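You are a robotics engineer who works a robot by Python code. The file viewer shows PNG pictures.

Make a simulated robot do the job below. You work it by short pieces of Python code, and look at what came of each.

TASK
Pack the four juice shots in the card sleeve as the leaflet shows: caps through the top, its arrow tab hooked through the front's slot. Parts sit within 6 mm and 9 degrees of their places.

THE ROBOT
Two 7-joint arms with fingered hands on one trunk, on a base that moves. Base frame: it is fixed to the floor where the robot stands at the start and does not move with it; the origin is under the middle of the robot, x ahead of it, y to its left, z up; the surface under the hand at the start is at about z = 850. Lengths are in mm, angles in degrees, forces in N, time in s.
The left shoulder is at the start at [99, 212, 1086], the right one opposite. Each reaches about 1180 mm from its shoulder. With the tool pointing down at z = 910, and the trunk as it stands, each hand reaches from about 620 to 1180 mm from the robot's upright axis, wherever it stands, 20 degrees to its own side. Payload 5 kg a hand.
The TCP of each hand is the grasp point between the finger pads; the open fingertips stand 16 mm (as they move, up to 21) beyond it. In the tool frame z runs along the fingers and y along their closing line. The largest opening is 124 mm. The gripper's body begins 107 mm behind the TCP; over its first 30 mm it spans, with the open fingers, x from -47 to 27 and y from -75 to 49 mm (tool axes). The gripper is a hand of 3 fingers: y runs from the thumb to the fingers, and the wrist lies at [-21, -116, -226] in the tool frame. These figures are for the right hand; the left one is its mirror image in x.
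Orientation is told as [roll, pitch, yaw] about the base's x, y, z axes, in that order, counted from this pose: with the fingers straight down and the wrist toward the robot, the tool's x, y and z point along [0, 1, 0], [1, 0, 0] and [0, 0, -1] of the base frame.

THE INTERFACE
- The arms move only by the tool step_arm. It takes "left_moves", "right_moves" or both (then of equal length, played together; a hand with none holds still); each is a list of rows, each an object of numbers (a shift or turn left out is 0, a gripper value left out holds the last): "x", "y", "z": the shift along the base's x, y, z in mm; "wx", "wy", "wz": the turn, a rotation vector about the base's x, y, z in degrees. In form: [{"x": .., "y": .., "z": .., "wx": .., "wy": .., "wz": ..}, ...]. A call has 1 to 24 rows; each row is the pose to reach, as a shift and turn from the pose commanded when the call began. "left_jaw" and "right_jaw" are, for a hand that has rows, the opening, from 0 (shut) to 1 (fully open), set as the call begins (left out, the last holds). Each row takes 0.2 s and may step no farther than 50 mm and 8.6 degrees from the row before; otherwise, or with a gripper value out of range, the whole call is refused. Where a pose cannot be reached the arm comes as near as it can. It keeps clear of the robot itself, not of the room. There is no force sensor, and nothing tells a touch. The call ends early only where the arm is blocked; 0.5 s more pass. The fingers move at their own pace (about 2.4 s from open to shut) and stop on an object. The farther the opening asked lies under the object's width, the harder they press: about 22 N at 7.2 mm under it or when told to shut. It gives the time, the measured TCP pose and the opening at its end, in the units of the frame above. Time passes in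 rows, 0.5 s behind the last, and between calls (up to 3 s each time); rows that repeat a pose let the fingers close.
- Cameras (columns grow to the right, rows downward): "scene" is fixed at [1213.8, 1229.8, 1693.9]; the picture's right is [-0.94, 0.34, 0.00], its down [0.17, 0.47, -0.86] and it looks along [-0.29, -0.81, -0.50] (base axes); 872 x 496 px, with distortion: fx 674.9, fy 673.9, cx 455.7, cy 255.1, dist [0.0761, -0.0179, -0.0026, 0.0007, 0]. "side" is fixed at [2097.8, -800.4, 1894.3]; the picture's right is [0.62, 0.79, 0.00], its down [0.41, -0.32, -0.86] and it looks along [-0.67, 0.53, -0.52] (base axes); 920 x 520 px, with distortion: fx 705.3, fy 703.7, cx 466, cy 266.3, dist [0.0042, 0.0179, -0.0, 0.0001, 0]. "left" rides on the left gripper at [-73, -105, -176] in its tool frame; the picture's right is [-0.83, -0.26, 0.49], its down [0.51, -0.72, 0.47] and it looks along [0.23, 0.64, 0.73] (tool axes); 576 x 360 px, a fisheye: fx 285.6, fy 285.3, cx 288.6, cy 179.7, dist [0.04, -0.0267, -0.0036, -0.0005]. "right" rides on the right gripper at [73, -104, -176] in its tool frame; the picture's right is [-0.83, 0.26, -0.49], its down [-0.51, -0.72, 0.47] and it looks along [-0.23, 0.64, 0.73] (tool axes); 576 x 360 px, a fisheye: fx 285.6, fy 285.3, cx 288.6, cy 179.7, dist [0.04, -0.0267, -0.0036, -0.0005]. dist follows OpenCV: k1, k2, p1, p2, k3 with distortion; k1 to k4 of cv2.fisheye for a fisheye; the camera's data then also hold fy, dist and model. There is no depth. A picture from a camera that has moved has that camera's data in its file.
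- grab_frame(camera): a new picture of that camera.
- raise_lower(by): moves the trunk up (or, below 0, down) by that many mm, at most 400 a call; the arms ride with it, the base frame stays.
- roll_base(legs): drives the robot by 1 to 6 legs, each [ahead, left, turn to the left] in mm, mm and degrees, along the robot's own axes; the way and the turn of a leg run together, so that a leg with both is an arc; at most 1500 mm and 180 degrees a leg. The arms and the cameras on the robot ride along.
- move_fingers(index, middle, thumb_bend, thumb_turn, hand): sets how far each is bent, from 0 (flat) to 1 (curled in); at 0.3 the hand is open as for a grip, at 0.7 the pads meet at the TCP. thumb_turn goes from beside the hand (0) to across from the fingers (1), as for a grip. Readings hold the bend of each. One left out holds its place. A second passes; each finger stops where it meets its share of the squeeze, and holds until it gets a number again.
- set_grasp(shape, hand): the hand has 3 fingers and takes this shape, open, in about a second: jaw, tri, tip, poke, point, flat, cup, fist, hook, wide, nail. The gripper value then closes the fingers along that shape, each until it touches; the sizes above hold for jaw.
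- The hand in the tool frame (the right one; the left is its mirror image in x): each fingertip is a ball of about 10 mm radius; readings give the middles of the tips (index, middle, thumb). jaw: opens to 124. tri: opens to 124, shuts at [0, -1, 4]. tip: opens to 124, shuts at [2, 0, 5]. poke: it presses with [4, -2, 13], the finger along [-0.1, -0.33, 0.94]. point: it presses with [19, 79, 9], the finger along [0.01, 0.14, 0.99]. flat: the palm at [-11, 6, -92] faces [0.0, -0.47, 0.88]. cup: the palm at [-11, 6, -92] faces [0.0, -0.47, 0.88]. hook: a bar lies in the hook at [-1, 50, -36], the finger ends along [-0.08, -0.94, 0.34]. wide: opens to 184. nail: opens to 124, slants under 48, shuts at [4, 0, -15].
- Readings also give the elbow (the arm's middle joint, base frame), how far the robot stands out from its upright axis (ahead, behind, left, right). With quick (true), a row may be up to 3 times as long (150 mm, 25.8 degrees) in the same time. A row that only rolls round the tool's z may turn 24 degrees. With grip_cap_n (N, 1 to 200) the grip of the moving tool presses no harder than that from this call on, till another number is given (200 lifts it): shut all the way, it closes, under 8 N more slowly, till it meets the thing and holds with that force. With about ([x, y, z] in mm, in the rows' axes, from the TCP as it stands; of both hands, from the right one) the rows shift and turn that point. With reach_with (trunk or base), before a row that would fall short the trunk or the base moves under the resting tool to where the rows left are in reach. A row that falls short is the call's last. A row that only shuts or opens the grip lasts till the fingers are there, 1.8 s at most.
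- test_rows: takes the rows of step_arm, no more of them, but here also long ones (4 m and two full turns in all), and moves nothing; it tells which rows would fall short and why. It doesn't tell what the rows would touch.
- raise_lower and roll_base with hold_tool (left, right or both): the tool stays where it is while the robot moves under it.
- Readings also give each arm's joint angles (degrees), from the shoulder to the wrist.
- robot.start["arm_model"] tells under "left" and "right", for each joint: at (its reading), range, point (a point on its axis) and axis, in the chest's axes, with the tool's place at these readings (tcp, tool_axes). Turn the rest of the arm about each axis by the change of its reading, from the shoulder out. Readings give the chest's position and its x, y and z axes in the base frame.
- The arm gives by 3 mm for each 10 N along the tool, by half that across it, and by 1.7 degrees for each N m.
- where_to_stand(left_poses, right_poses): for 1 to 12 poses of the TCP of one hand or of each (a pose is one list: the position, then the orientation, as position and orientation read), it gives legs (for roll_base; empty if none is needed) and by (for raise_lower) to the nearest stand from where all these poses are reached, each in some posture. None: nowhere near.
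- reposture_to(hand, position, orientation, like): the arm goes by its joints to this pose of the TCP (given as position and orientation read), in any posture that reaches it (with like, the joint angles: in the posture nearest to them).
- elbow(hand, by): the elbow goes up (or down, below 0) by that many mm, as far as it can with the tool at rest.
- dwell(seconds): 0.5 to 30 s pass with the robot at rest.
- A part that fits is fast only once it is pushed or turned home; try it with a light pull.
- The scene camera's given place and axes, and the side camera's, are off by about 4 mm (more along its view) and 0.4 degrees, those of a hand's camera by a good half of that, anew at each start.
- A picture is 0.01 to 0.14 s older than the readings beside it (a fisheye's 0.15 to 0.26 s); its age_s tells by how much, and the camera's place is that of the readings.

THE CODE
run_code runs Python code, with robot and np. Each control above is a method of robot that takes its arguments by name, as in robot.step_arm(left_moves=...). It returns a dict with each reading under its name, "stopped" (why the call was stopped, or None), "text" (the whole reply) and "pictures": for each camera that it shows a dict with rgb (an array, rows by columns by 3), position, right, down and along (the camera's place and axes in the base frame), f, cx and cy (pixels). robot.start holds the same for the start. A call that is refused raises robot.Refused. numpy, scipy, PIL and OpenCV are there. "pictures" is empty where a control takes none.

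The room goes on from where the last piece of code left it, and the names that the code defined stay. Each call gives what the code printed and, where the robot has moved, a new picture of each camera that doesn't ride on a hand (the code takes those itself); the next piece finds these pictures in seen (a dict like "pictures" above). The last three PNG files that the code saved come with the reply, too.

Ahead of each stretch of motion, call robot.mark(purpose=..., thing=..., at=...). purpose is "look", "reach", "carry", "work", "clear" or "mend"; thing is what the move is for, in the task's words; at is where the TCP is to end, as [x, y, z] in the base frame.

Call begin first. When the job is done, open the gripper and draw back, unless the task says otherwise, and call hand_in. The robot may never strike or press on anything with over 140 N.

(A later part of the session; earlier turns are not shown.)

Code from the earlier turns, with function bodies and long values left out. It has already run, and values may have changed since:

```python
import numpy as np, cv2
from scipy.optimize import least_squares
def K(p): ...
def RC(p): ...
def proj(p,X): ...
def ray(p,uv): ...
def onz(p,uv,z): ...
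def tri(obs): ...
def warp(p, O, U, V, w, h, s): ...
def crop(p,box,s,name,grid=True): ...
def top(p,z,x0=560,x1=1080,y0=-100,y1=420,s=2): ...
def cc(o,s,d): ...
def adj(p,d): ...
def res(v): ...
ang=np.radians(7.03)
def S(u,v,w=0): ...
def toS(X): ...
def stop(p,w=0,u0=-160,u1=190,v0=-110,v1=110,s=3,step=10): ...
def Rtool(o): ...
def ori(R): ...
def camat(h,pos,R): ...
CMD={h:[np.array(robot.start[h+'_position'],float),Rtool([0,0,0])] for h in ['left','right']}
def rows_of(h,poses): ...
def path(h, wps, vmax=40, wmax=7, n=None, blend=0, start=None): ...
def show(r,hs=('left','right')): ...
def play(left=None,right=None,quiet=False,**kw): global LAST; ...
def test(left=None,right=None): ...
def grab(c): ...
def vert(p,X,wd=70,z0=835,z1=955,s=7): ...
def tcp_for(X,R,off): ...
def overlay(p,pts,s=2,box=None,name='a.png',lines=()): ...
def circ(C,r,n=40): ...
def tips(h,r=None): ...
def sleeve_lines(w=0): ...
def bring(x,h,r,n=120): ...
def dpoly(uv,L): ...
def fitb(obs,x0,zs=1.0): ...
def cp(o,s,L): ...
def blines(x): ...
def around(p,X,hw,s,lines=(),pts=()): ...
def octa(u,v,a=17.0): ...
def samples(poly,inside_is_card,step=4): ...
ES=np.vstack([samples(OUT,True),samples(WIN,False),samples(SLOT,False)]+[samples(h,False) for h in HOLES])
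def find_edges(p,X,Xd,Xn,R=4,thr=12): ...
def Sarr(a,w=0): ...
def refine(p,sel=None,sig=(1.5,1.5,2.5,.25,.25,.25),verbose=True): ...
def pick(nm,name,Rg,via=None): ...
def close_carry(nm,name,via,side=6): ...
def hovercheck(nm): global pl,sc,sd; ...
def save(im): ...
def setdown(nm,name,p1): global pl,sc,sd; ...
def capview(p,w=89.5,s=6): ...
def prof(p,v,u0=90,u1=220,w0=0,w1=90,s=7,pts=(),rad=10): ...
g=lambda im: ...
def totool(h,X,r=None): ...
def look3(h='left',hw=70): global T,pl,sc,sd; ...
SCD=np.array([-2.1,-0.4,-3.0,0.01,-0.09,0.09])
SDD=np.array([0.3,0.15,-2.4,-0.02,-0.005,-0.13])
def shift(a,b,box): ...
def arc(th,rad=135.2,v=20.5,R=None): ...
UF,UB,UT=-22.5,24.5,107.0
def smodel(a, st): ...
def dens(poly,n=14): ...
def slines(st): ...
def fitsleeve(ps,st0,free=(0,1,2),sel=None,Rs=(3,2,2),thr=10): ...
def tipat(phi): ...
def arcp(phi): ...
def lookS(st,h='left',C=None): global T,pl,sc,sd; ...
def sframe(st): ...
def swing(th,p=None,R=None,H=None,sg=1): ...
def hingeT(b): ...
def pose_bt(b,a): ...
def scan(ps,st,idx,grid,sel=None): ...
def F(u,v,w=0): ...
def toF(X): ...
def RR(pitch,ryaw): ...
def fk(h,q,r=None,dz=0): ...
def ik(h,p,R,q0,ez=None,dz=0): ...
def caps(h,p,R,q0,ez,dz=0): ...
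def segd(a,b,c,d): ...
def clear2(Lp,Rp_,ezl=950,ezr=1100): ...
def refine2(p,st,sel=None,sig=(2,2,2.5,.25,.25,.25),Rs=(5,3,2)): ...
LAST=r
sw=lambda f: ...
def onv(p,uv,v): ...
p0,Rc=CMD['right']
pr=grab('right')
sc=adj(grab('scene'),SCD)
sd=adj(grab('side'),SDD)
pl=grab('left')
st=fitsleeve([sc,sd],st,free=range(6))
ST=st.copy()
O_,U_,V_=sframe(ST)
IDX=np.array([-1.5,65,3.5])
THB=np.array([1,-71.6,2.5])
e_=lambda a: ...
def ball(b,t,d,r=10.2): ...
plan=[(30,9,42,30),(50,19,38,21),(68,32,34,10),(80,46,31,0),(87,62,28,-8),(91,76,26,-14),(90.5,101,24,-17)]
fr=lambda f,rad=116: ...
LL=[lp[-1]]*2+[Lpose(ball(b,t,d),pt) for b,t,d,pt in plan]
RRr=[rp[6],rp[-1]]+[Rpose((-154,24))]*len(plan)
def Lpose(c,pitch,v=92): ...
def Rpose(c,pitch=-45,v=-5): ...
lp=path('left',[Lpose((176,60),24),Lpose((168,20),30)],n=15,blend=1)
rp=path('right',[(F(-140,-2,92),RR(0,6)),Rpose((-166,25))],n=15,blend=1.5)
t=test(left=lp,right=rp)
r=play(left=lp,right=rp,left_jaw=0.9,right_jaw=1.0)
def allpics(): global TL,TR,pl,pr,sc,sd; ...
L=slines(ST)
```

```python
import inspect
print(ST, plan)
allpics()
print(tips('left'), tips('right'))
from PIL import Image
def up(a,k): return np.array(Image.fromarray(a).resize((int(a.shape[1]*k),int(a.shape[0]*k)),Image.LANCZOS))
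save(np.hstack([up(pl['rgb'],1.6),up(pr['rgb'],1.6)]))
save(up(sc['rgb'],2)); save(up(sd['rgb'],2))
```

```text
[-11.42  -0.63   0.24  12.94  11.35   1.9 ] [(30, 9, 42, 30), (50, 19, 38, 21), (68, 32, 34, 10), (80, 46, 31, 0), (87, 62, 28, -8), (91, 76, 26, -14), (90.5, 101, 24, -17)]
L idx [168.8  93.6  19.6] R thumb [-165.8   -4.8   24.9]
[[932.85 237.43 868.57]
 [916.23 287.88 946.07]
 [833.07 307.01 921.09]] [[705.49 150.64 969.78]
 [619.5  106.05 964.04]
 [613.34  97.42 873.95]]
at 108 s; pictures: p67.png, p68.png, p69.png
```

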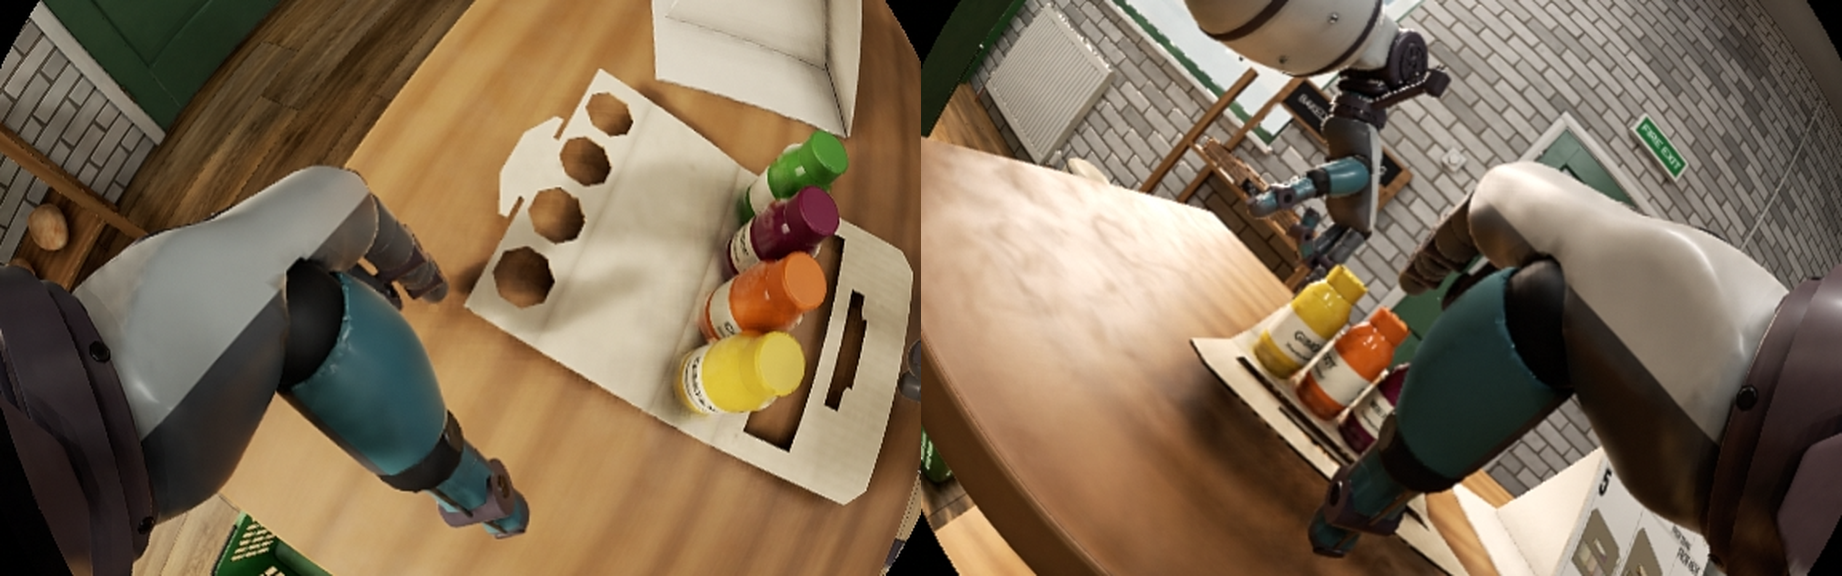

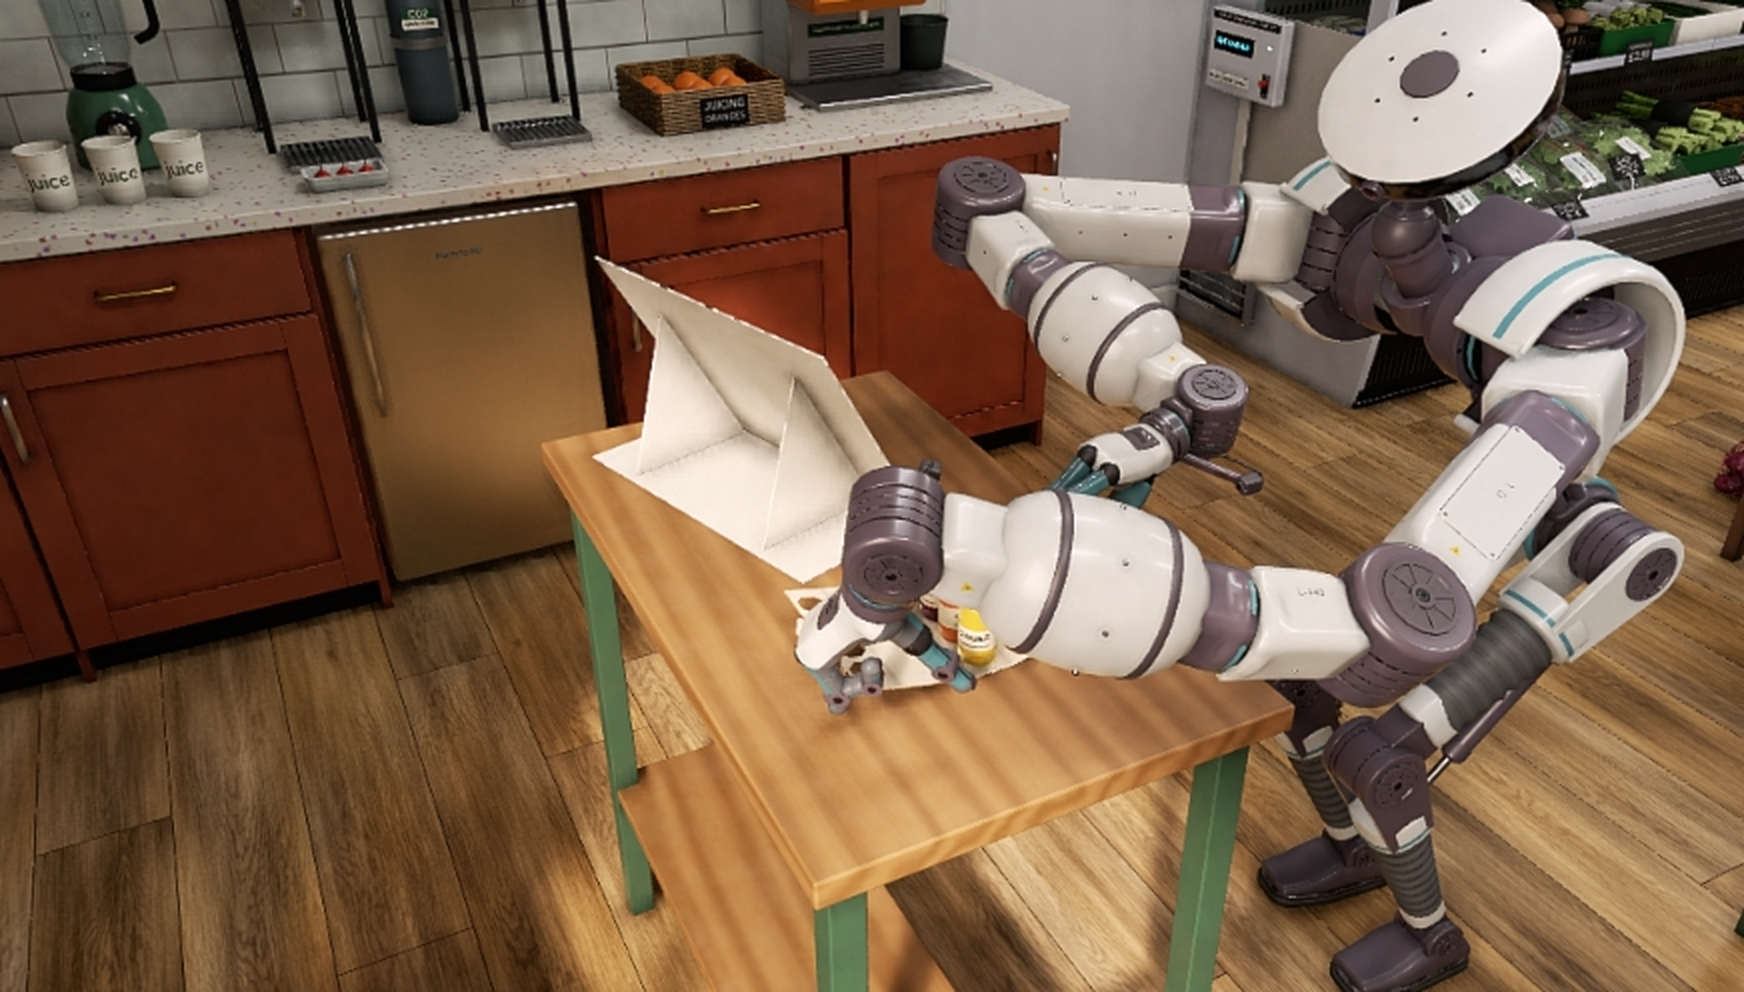

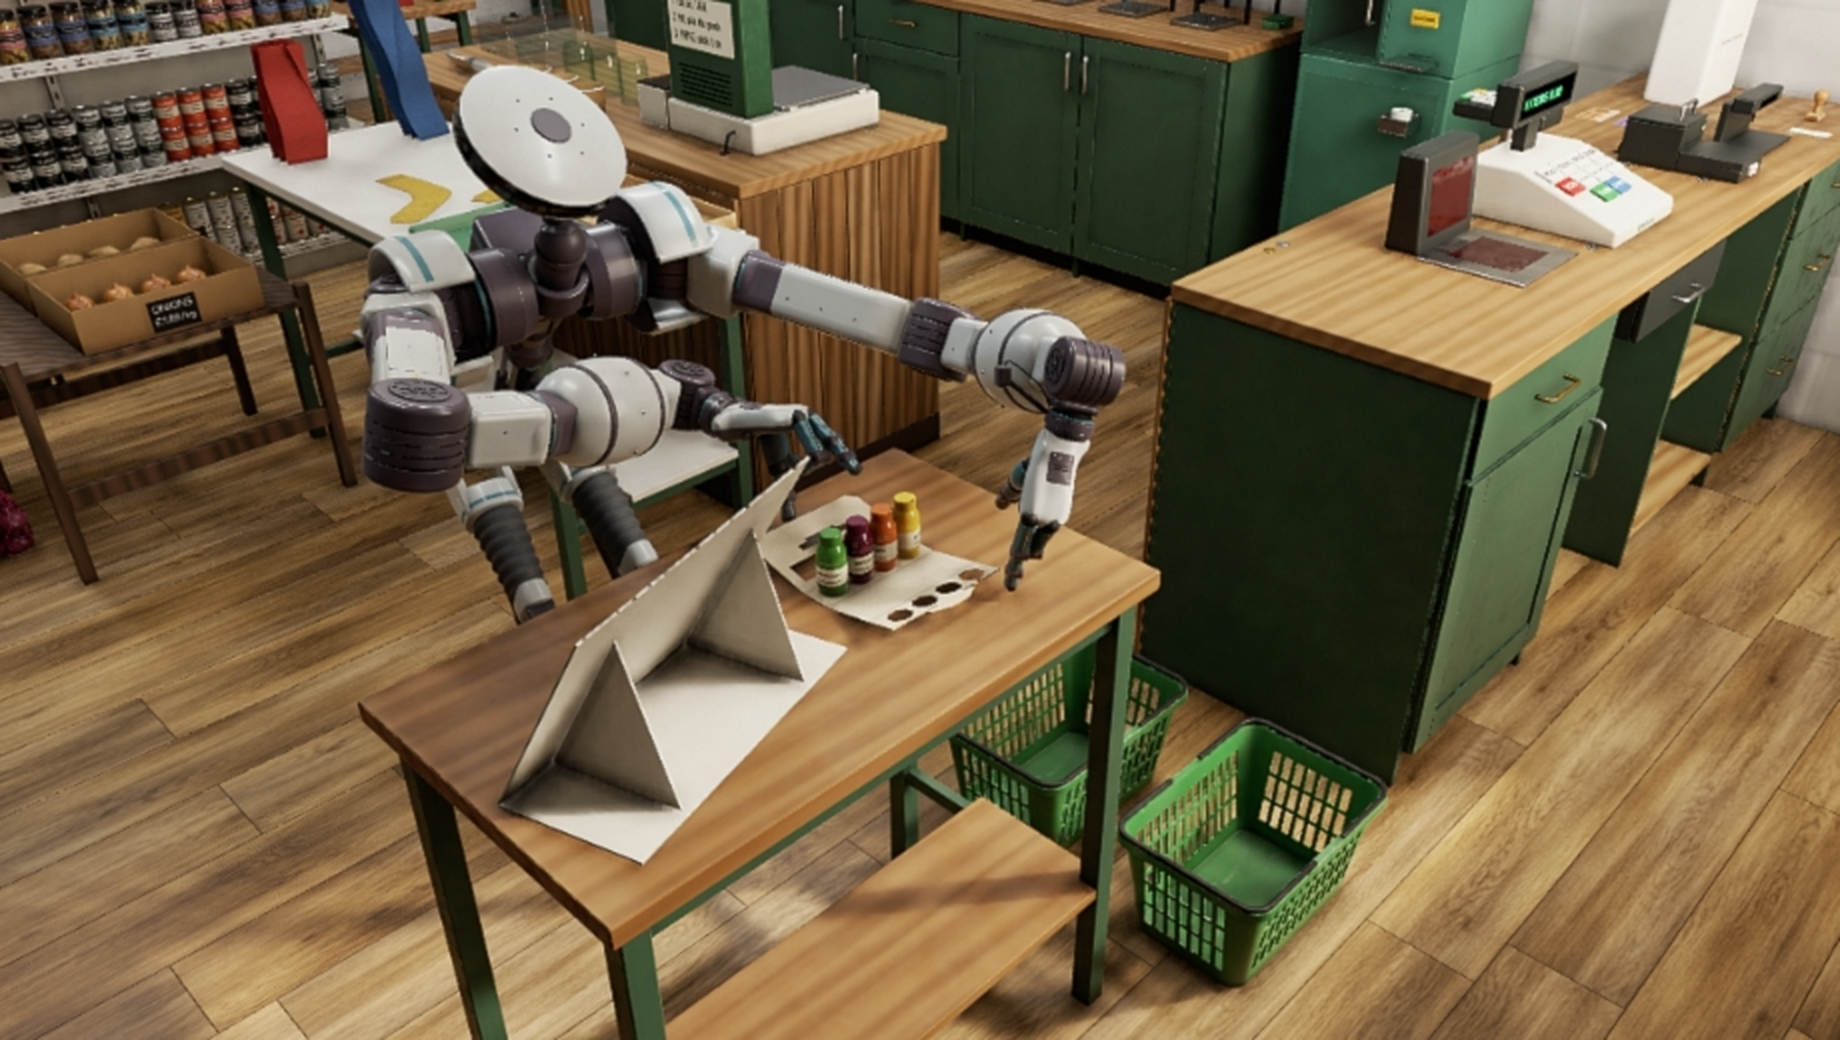

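```python
for p_ in [(11.35,1,45,30)]+plan: print(p_, np.round(ball(*p_[:3]),1))
for f in (13,20,30,45,60,75,90): print(f, np.round(fr(f),1))
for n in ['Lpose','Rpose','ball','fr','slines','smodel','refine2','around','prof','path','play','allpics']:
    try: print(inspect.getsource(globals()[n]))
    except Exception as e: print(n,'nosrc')
print(ES if not callable(ES) else 'callable')
L=slines(ST); print(type(L), len(L), L[0])
around(pl,TL[0],60,8,lines=L,pts=list(TL))
around(sd,TL[0],50,10,lines=L,pts=list(TL))
around(sc,TL[0],50,10,lines=L,pts=list(TL))
```

```text
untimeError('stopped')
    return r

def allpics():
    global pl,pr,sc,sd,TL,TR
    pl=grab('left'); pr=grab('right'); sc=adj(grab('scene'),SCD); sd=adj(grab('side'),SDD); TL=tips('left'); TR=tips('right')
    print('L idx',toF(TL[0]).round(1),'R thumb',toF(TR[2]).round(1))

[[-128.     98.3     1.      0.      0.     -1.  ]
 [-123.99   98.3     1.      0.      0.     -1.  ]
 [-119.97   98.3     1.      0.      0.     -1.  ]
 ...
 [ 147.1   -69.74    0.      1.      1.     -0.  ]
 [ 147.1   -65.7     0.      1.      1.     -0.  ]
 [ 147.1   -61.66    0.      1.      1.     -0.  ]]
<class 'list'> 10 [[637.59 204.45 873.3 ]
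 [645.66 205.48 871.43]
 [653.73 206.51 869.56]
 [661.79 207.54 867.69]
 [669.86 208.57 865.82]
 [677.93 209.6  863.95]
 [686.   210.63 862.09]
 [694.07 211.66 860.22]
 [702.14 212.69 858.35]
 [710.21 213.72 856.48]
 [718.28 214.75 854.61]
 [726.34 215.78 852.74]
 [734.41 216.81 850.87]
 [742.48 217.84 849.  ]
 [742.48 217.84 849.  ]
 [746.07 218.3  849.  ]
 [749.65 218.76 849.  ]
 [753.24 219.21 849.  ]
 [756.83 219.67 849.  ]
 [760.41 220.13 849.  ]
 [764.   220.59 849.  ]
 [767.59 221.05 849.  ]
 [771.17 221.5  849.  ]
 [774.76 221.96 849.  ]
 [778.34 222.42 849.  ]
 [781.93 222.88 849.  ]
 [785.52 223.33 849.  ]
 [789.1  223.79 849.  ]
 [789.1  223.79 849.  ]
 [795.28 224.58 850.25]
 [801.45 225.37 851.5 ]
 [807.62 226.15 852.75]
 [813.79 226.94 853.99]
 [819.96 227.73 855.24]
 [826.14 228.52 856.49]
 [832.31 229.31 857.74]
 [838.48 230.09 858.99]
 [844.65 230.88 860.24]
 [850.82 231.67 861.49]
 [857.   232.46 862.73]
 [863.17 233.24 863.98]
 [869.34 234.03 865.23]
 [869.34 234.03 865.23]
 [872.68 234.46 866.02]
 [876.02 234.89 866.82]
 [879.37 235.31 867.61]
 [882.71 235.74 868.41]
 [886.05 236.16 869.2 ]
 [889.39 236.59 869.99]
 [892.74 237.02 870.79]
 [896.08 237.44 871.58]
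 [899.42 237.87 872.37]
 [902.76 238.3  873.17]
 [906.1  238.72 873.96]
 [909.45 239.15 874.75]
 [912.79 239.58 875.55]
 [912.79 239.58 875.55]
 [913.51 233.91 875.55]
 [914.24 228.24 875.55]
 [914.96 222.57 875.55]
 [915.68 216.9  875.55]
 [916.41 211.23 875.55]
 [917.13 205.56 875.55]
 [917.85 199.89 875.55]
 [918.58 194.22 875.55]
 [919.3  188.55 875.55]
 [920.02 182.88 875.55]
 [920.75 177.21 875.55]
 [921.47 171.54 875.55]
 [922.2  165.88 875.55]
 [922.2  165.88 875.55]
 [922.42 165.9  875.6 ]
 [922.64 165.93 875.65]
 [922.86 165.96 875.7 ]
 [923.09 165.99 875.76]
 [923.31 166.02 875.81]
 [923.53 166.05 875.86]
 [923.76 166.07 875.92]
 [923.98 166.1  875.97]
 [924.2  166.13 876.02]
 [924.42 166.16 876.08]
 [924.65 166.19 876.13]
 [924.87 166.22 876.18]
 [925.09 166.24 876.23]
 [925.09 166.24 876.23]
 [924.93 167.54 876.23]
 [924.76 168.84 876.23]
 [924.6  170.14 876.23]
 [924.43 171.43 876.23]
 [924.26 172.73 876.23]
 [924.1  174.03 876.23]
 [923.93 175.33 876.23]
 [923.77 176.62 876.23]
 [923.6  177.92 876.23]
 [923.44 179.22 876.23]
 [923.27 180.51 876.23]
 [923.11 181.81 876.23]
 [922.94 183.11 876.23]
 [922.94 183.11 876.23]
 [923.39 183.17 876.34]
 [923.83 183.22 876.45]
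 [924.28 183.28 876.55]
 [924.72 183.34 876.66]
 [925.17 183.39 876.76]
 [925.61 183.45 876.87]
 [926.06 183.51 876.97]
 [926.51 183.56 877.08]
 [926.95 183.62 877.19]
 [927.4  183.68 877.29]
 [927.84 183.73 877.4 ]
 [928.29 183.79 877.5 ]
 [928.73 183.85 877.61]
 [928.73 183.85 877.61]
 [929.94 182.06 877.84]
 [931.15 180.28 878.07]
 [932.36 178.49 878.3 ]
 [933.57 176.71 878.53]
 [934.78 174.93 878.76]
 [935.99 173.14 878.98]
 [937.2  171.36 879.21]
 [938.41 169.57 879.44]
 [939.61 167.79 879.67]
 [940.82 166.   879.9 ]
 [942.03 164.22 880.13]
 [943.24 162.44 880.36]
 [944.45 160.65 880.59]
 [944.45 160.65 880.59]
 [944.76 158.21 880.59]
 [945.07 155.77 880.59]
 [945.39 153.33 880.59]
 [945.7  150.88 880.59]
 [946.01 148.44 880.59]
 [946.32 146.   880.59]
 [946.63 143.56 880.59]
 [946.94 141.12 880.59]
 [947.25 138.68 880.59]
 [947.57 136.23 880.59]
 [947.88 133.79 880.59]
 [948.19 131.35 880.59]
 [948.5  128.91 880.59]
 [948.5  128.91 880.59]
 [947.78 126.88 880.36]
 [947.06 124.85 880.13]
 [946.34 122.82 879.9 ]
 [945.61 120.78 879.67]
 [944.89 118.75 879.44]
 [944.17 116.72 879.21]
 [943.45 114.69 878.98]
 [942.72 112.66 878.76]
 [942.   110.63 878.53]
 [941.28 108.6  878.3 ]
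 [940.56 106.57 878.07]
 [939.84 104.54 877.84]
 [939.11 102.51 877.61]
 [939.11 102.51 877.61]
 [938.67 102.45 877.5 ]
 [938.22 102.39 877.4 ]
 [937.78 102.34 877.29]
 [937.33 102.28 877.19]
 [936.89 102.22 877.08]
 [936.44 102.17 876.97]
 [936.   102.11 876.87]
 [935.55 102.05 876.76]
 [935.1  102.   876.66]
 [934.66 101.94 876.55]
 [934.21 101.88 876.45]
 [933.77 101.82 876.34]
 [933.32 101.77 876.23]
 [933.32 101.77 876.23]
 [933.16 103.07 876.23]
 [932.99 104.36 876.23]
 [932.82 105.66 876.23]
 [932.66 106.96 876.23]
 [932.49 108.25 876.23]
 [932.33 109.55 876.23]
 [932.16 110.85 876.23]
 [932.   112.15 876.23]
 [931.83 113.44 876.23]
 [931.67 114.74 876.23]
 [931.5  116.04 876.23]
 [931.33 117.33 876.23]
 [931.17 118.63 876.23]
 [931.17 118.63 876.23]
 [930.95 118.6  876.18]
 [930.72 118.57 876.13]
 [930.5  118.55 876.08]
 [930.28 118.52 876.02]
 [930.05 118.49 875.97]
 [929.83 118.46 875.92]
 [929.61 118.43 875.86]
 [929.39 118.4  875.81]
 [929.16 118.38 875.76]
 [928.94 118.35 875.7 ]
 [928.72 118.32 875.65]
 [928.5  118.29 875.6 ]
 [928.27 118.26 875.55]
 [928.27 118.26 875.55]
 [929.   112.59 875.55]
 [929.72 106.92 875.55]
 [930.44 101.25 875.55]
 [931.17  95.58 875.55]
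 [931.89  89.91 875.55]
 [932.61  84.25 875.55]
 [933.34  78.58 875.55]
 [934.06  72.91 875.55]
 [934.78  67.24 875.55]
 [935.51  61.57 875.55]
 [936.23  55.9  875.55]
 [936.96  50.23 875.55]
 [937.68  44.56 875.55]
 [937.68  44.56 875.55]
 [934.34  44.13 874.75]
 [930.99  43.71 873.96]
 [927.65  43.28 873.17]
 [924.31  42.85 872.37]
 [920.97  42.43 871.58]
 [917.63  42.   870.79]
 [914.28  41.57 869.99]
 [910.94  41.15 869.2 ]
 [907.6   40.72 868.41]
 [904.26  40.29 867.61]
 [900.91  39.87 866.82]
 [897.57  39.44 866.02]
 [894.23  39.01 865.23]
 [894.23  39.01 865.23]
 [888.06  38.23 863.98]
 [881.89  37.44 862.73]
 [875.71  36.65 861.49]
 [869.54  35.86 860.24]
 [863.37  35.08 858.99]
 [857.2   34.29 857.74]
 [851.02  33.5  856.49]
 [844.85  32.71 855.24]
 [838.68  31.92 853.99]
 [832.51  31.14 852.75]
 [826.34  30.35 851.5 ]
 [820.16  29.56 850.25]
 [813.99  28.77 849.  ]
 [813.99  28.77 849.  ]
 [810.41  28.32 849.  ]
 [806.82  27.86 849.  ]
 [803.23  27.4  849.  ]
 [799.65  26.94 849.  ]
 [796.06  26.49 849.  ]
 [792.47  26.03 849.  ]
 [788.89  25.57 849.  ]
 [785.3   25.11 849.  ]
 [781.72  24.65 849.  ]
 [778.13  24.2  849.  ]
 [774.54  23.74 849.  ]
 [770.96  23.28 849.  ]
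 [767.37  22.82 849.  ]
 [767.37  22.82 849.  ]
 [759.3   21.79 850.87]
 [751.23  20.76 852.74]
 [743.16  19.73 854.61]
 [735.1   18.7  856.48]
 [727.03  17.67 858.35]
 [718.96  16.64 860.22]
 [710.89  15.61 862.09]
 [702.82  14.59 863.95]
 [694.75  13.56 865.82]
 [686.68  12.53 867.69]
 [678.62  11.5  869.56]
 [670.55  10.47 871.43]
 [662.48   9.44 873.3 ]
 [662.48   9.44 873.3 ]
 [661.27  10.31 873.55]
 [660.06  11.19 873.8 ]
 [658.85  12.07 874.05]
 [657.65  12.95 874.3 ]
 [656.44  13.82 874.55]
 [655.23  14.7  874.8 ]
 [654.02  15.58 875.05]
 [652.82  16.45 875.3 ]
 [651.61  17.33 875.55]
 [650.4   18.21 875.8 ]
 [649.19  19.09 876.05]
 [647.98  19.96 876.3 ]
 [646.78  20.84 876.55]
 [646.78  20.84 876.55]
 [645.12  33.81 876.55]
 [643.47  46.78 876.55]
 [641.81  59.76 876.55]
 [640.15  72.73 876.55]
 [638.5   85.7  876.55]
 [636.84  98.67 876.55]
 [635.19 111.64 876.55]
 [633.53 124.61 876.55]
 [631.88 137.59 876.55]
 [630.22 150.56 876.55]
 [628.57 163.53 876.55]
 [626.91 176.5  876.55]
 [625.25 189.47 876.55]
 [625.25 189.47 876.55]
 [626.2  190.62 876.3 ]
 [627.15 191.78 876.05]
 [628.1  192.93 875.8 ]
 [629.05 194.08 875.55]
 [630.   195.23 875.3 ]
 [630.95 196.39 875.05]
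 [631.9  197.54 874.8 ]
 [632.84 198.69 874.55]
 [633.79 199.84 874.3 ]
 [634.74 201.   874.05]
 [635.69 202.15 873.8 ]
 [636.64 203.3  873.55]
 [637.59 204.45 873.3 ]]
at 108 s; pictures: none, as the robot has not moved
```

```python
for p_ in [(11.35,1,45,30)]+plan: print(p_, np.round(ball(*p_[:3]),1))
for f in (13,20,30,45,60,75,90): print(f, np.round(fr(f),1))
```

```text
(11.35, 1, 45, 30) [151.5  15.9]
(30, 9, 42, 30) [135.   59.8]
(50, 19, 38, 21) [100.7  95. ]
(68, 32, 34, 10) [ 59.5 111.7]
(80, 46, 31, 0) [ 28.9 112.3]
(87, 62, 28, -8) [ 10.1 105.6]
(91, 76, 26, -14) [ 0.  98.3]
(90.5, 101, 24, -17) [-1.8 87.7]
13 [-138.1   14.9]
20 [-135.4   28.9]
30 [-128.7   48. ]
45 [-112.7   73.9]
60 [-90.5  94.7]
75 [-63.6 109.1]
90 [-34. 116.]
at 108 s; pictures: none, as the robot has not moved
```

```python
L=slines(ST)
pl2=refine2(pl,ST)
a=around(pl2,TL[0],60,7,lines=L,pts=list(TL)); b=around(sd,TL[0],35,12,lines=L,pts=list(TL)); c=around(sc,TL[0],35,12,lines=L,pts=list(TL))
save(np.hstack([a,b])); 
d=around(sd,TR[2],35,12,lines=L,pts=list(TR))
save(np.hstack([c,d]))
print(toF(pl2['position']).round(0), toF(sd['position']).round(0), toF(sc['position']).round(0), toF(pr['position']).round(0))
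```

```text
refine [-4.79 -0.4   0.15  0.38 -0.02  0.14 -0.07] 436 0.18
[105. 142. 269.] [ 1194. -1085.  1046.] [ 578. 1044.  847.] [-327.   56.  113.]
at 108 s; pictures: p70.png, p71.png
```

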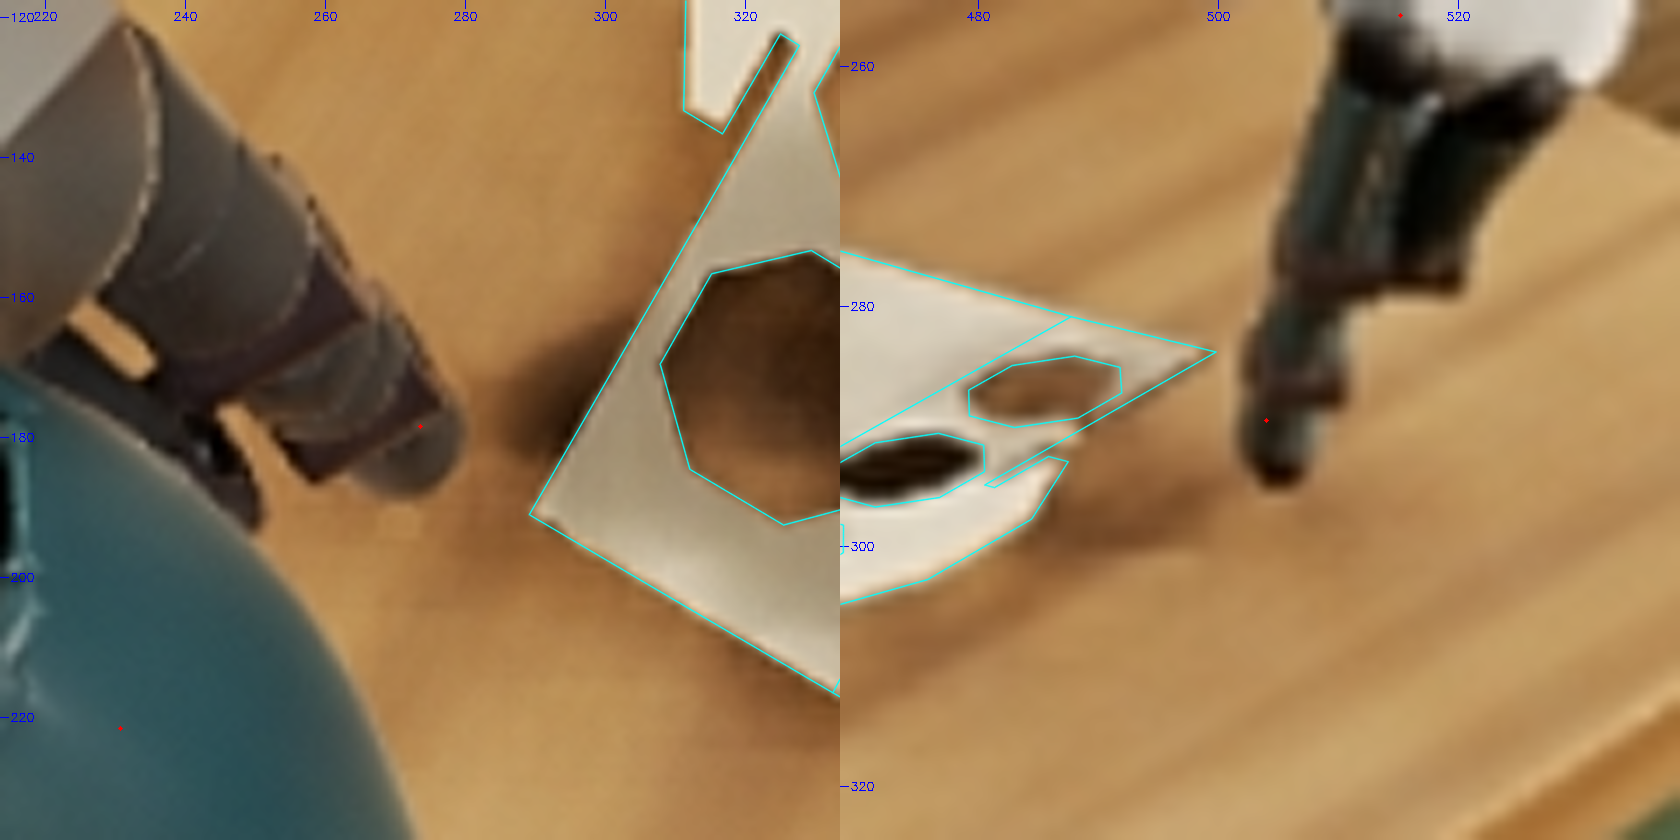

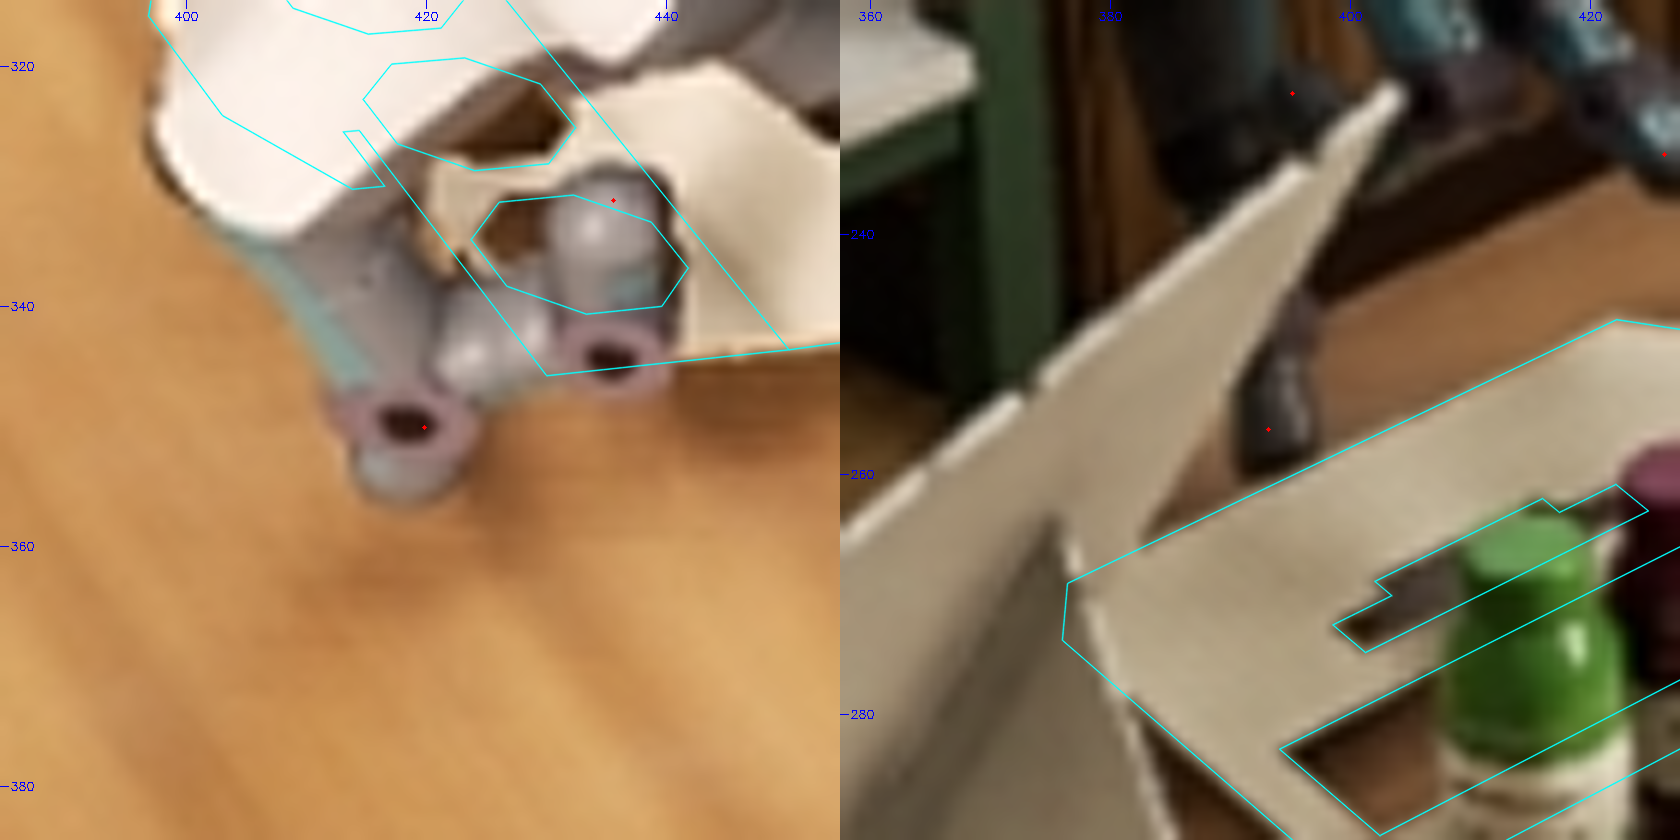

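```python
X=tri([(pl2,(271.3,180.0)),(sd,(505,291.7)),(sc,(418.5,352.0))])
print(X); 
X=X[0] if isinstance(X,tuple) else X
print(toF(X).round(1), toF(TL[0]).round(1))
Rl=CMD['left'][1]
print('tool offset real', (Rl.T@(X-CMD['left'][0])).round(1), 'reading',(Rl.T@(TL[0]-CMD['left'][0])).round(1))
for ax,nm in zip(Rl.T,'xyz'): print(nm,(toF(F(0,0,0)+ax)).round(2))
print(LAST['text'][:1500])
```

```text
(array([935.67, 238.21, 863.75]), [array([-0. , -1.1]), array([-0.1, -0.3]), array([0.2, 0.7])])
[171.7  94.   14.7] [168.8  93.6  19.6]
tool offset real [ 3.7 68.3  6.2] reading [ 0.4 64.7  3.5]
x [ 0.53  0.79 -0.31]
y [ 0.68 -0.62 -0.39]
z [-0.5  -0.   -0.87]
time_s: 105.9
left_position: [885.6, 272.1, 898.7]
left_orientation: [-19.4, 23.0, -34.7]
left_finger_gap: 112.7
left_shape: nail
left_bend: [0.33, 0.93, 0.34, 0.98]
left_fingertips: [[0.1, 65.7, 5.1], [12.1, -3.6, -57.2], [0.2, -66.8, 4.2]]
left_joint angles: [112.1, 34.3, -52.2, 59.5, 83.2, -97.9, -3.4]
left_elbow: [503.2, 457.6, 1010.5]
right_position: [658.1, 124.3, 923.7]
right_orientation: [-16.3, -42.4, 30.5]
right_finger_gap: 114.8
right_shape: nail
right_bend: [0.31, 0.93, 0.32, 0.97]
right_fingertips: [[-0.6, 71.1, 2.8], [-12.7, -4.2, -57.2], [0.0, -72.1, 1.6]]
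right_joint angles: [132.6, 23.4, -107.5, 134.3, 3.5, -90.9, 93.2]
right_elbow: [548.4, -370.9, 1125.4]
left joints allow a turn about the tool's z of: [50.0, -130.0]
right joints allow a turn about the tool's z of: [30.0, -80.0]
trunk travel left (down, up): [-275.0, 288.0]
robot x, y, heading: [-0.0, 5.9, 0.3]
stands out: [990.0, 297.0, 550.0, 455.0]
chest position: [82.8, 0.8, 1098.3]
chest axes: [[0.8076, 0.0, -0.5898], [0.0, 1.0, -0.0001], [0.5898, 0.0001, 0.8076]]
at 108 s; pictures: none, as the robot has not moved
```

```python
IDX=np.array([3.0,68.0,6.0])
def Lp(c,pitch,v=92.5): return Lpose(c,pitch,v)
print(toF(CMD['left'][0]+CMD['left'][1]@IDX).round(1))
wl=[Lp((154,15),30),Lp(ball(16,3,47),30),Lp(ball(22,5,45),30),Lp(ball(30,9,42),30)]
Lr=path('left',wl[:1],vmax=7,n=3)+path('left',wl[1:],vmax=9,start=wl[0])
Rr=path('right',[Rpose((-154,24))],vmax=6,n=2)
print(len(Lr))
robot.mark(purpose='work',thing='back of the card sleeve',at=[float(x) for x in wl[-1][0]])
play(left=Lr,right=Rr)
allpics()
st=ST.copy(); st[4]=30; st[5]=9
L=slines(st)
save(np.hstack([around(pl,F(60,30,40),150,3,lines=L,pts=list(TL)),around(sd,F(30,20,40),75,6,lines=L,pts=list(TL)+list(TR))]))
```

```text
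[171.2  93.7  15.3]
10
t 110.8 stopped None
  left [852.0, 265.4, 944.2] [-19.2, 23.0, -34.6] gap 110.4 err [ 2.2 -0.1  2.5] j [112.2, 37.2, -49.9, 67.9, 84.8, -101.4, 2.5] tips [[0.1, 65.1, 5.4], [12.1, -3.6, -57.2], [0.2, -66.8, 4.2]]
  right [668.0, 124.3, 924.4] [-16.2, -42.4, 30.4] gap 114.8 err [-1.1 -0.2  1. ] j [132.4, 23.6, -107.2, 132.8, 3.5, -89.3, 92.7] tips [[-0.6, 71.1, 2.8], [-12.7, -4.2, -57.2], [0.0, -72.1, 1.6]]
L idx [134.2  91.7  65. ] R thumb [-156.1   -6.    25.6]
at 111 s; pictures: scene, side, p72.png
```

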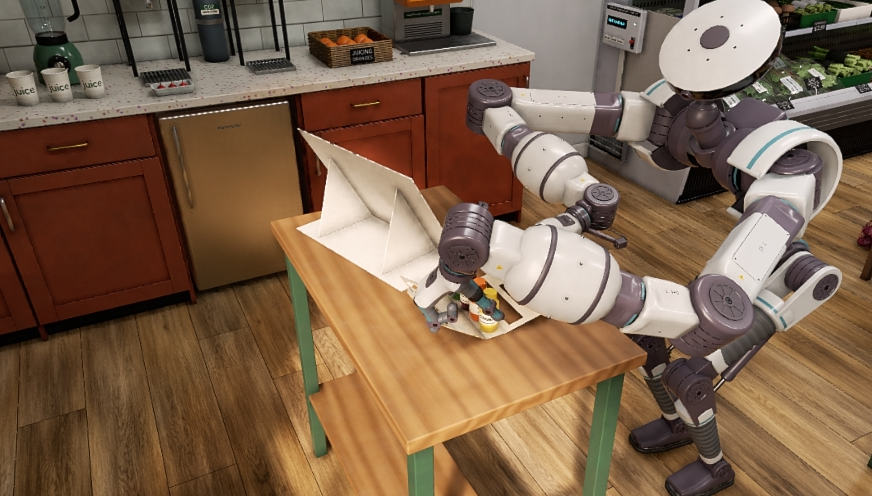

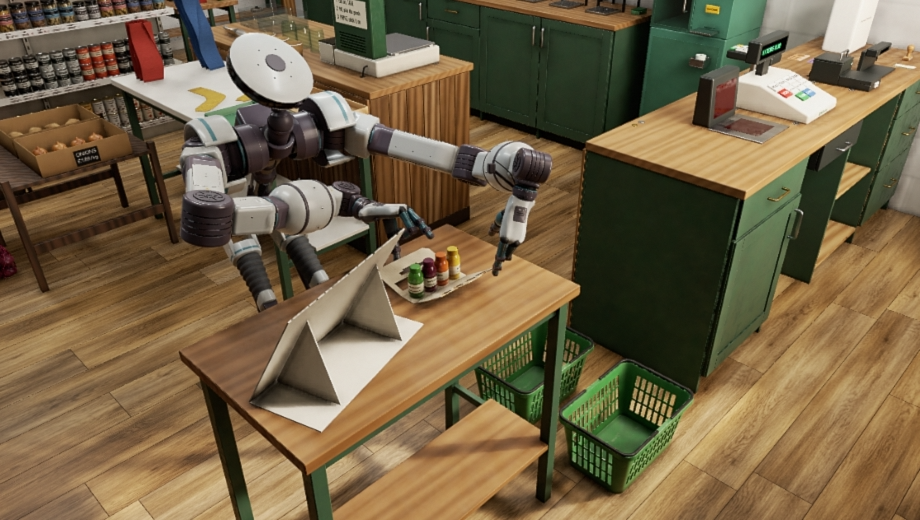

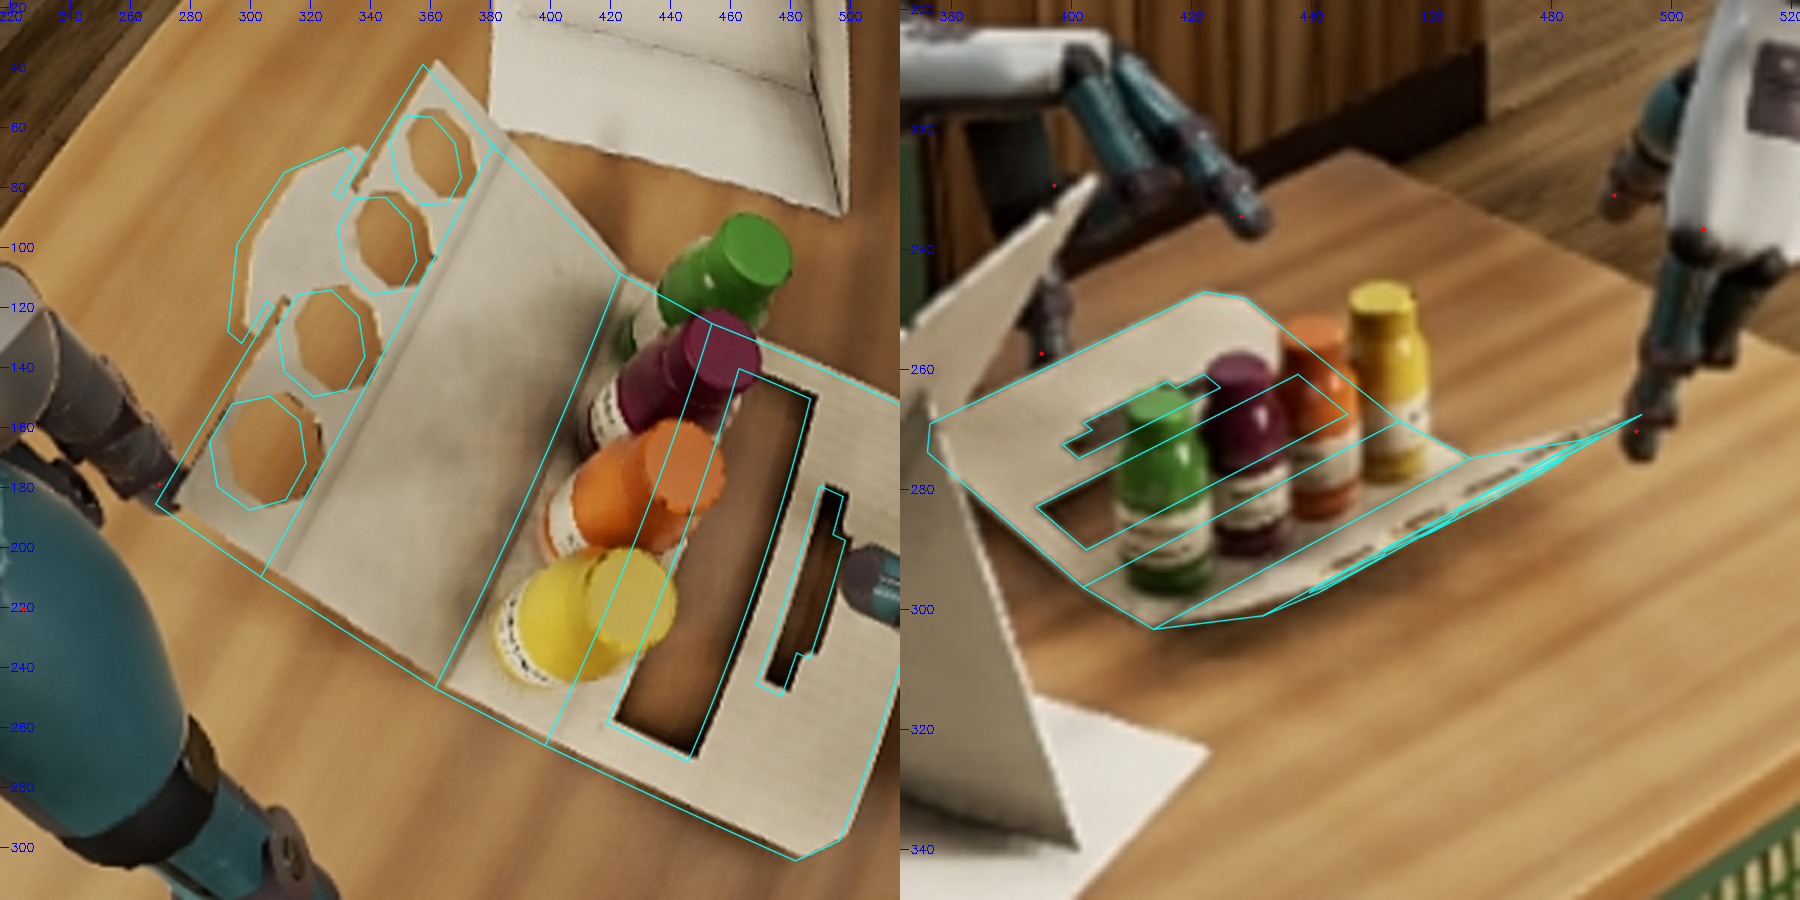

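```python
def jointfit(p,st,free=(4,5),sel=None,sig=(2,2,2.5,.25,.25,.25),Rs=(6,4,3,2),d0=np.zeros(6),others=(),ssig=None,thr=10):
    E=ES if sel is None else ES[sel]; st=np.array(st,float); free=list(free); d=np.array(d0,float); st0=st.copy()
    for R in Rs:
        X=smodel(E[:,:2],st); Xd=smodel(E[:,:2]+E[:,2:4],st); Xn=smodel(E[:,:2]+E[:,4:6],st)
        e,n,ok=find_edges(adj(p,d),X,Xd,Xn,R,thr)
        dat=[(q,)+find_edges(q,X,Xd,Xn,min(R,2),thr) for q in others]
        def f(x):
            s=st.copy(); s[free]=x[6:]; X=smodel(E[:,:2],s)
            r=[((proj(adj(p,x[:6]),X[ok])-e[ok])*n[ok]).sum(1)/0.6,(x[:6]-d0)/np.array(sig)]
            r+=[((proj(q,X[o])-e2[o])*n2[o]).sum(1)/0.4 for q,e2,n2,o in dat]
            return np.concatenate(r)
        s=least_squares(f,np.r_[d,st[free]],loss='cauchy'); d=s.x[:6]; st[free]=s.x[6:]
    print('joint',d.round(2),st.round(2),ok.sum(),round(np.median(np.abs(s.fun))*.6,2)); return adj(p,d),st,d
D0=np.array([-4.79,-0.4,0.15,0.38,-0.02,0.14])
st=ST.copy(); st[4]=29; st[5]=7
pl2,st,d=jointfit(pl,st,d0=D0)
L=slines(st)
Bc=CMD['left'][0]+CMD['left'][1]@IDX
print(toF(Bc).round(1), toF(smodel([[152,92]],st)[0]).round(1))
save(np.hstack([around(pl2,F(60,30,40),150,3,lines=L,pts=[TL[0]]),around(pl2,TL[0],45,10,pts=[TL[0]])]))
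save(np.hstack([around(sd,TL[0],30,14,pts=[TL[0]]),around(sc,TL[0],30,14,lines=L,pts=[TL[0]])]))
```

```text
joint [-4.64 -0.66  0.62  0.31 -0.09  0.02] [-11.42  -0.63   0.24  12.94  33.15   3.4 ] 450 0.24
[135.   92.5  59.8] [129.7  92.   71.9]
at 111 s; pictures: p73.png, p74.png
```

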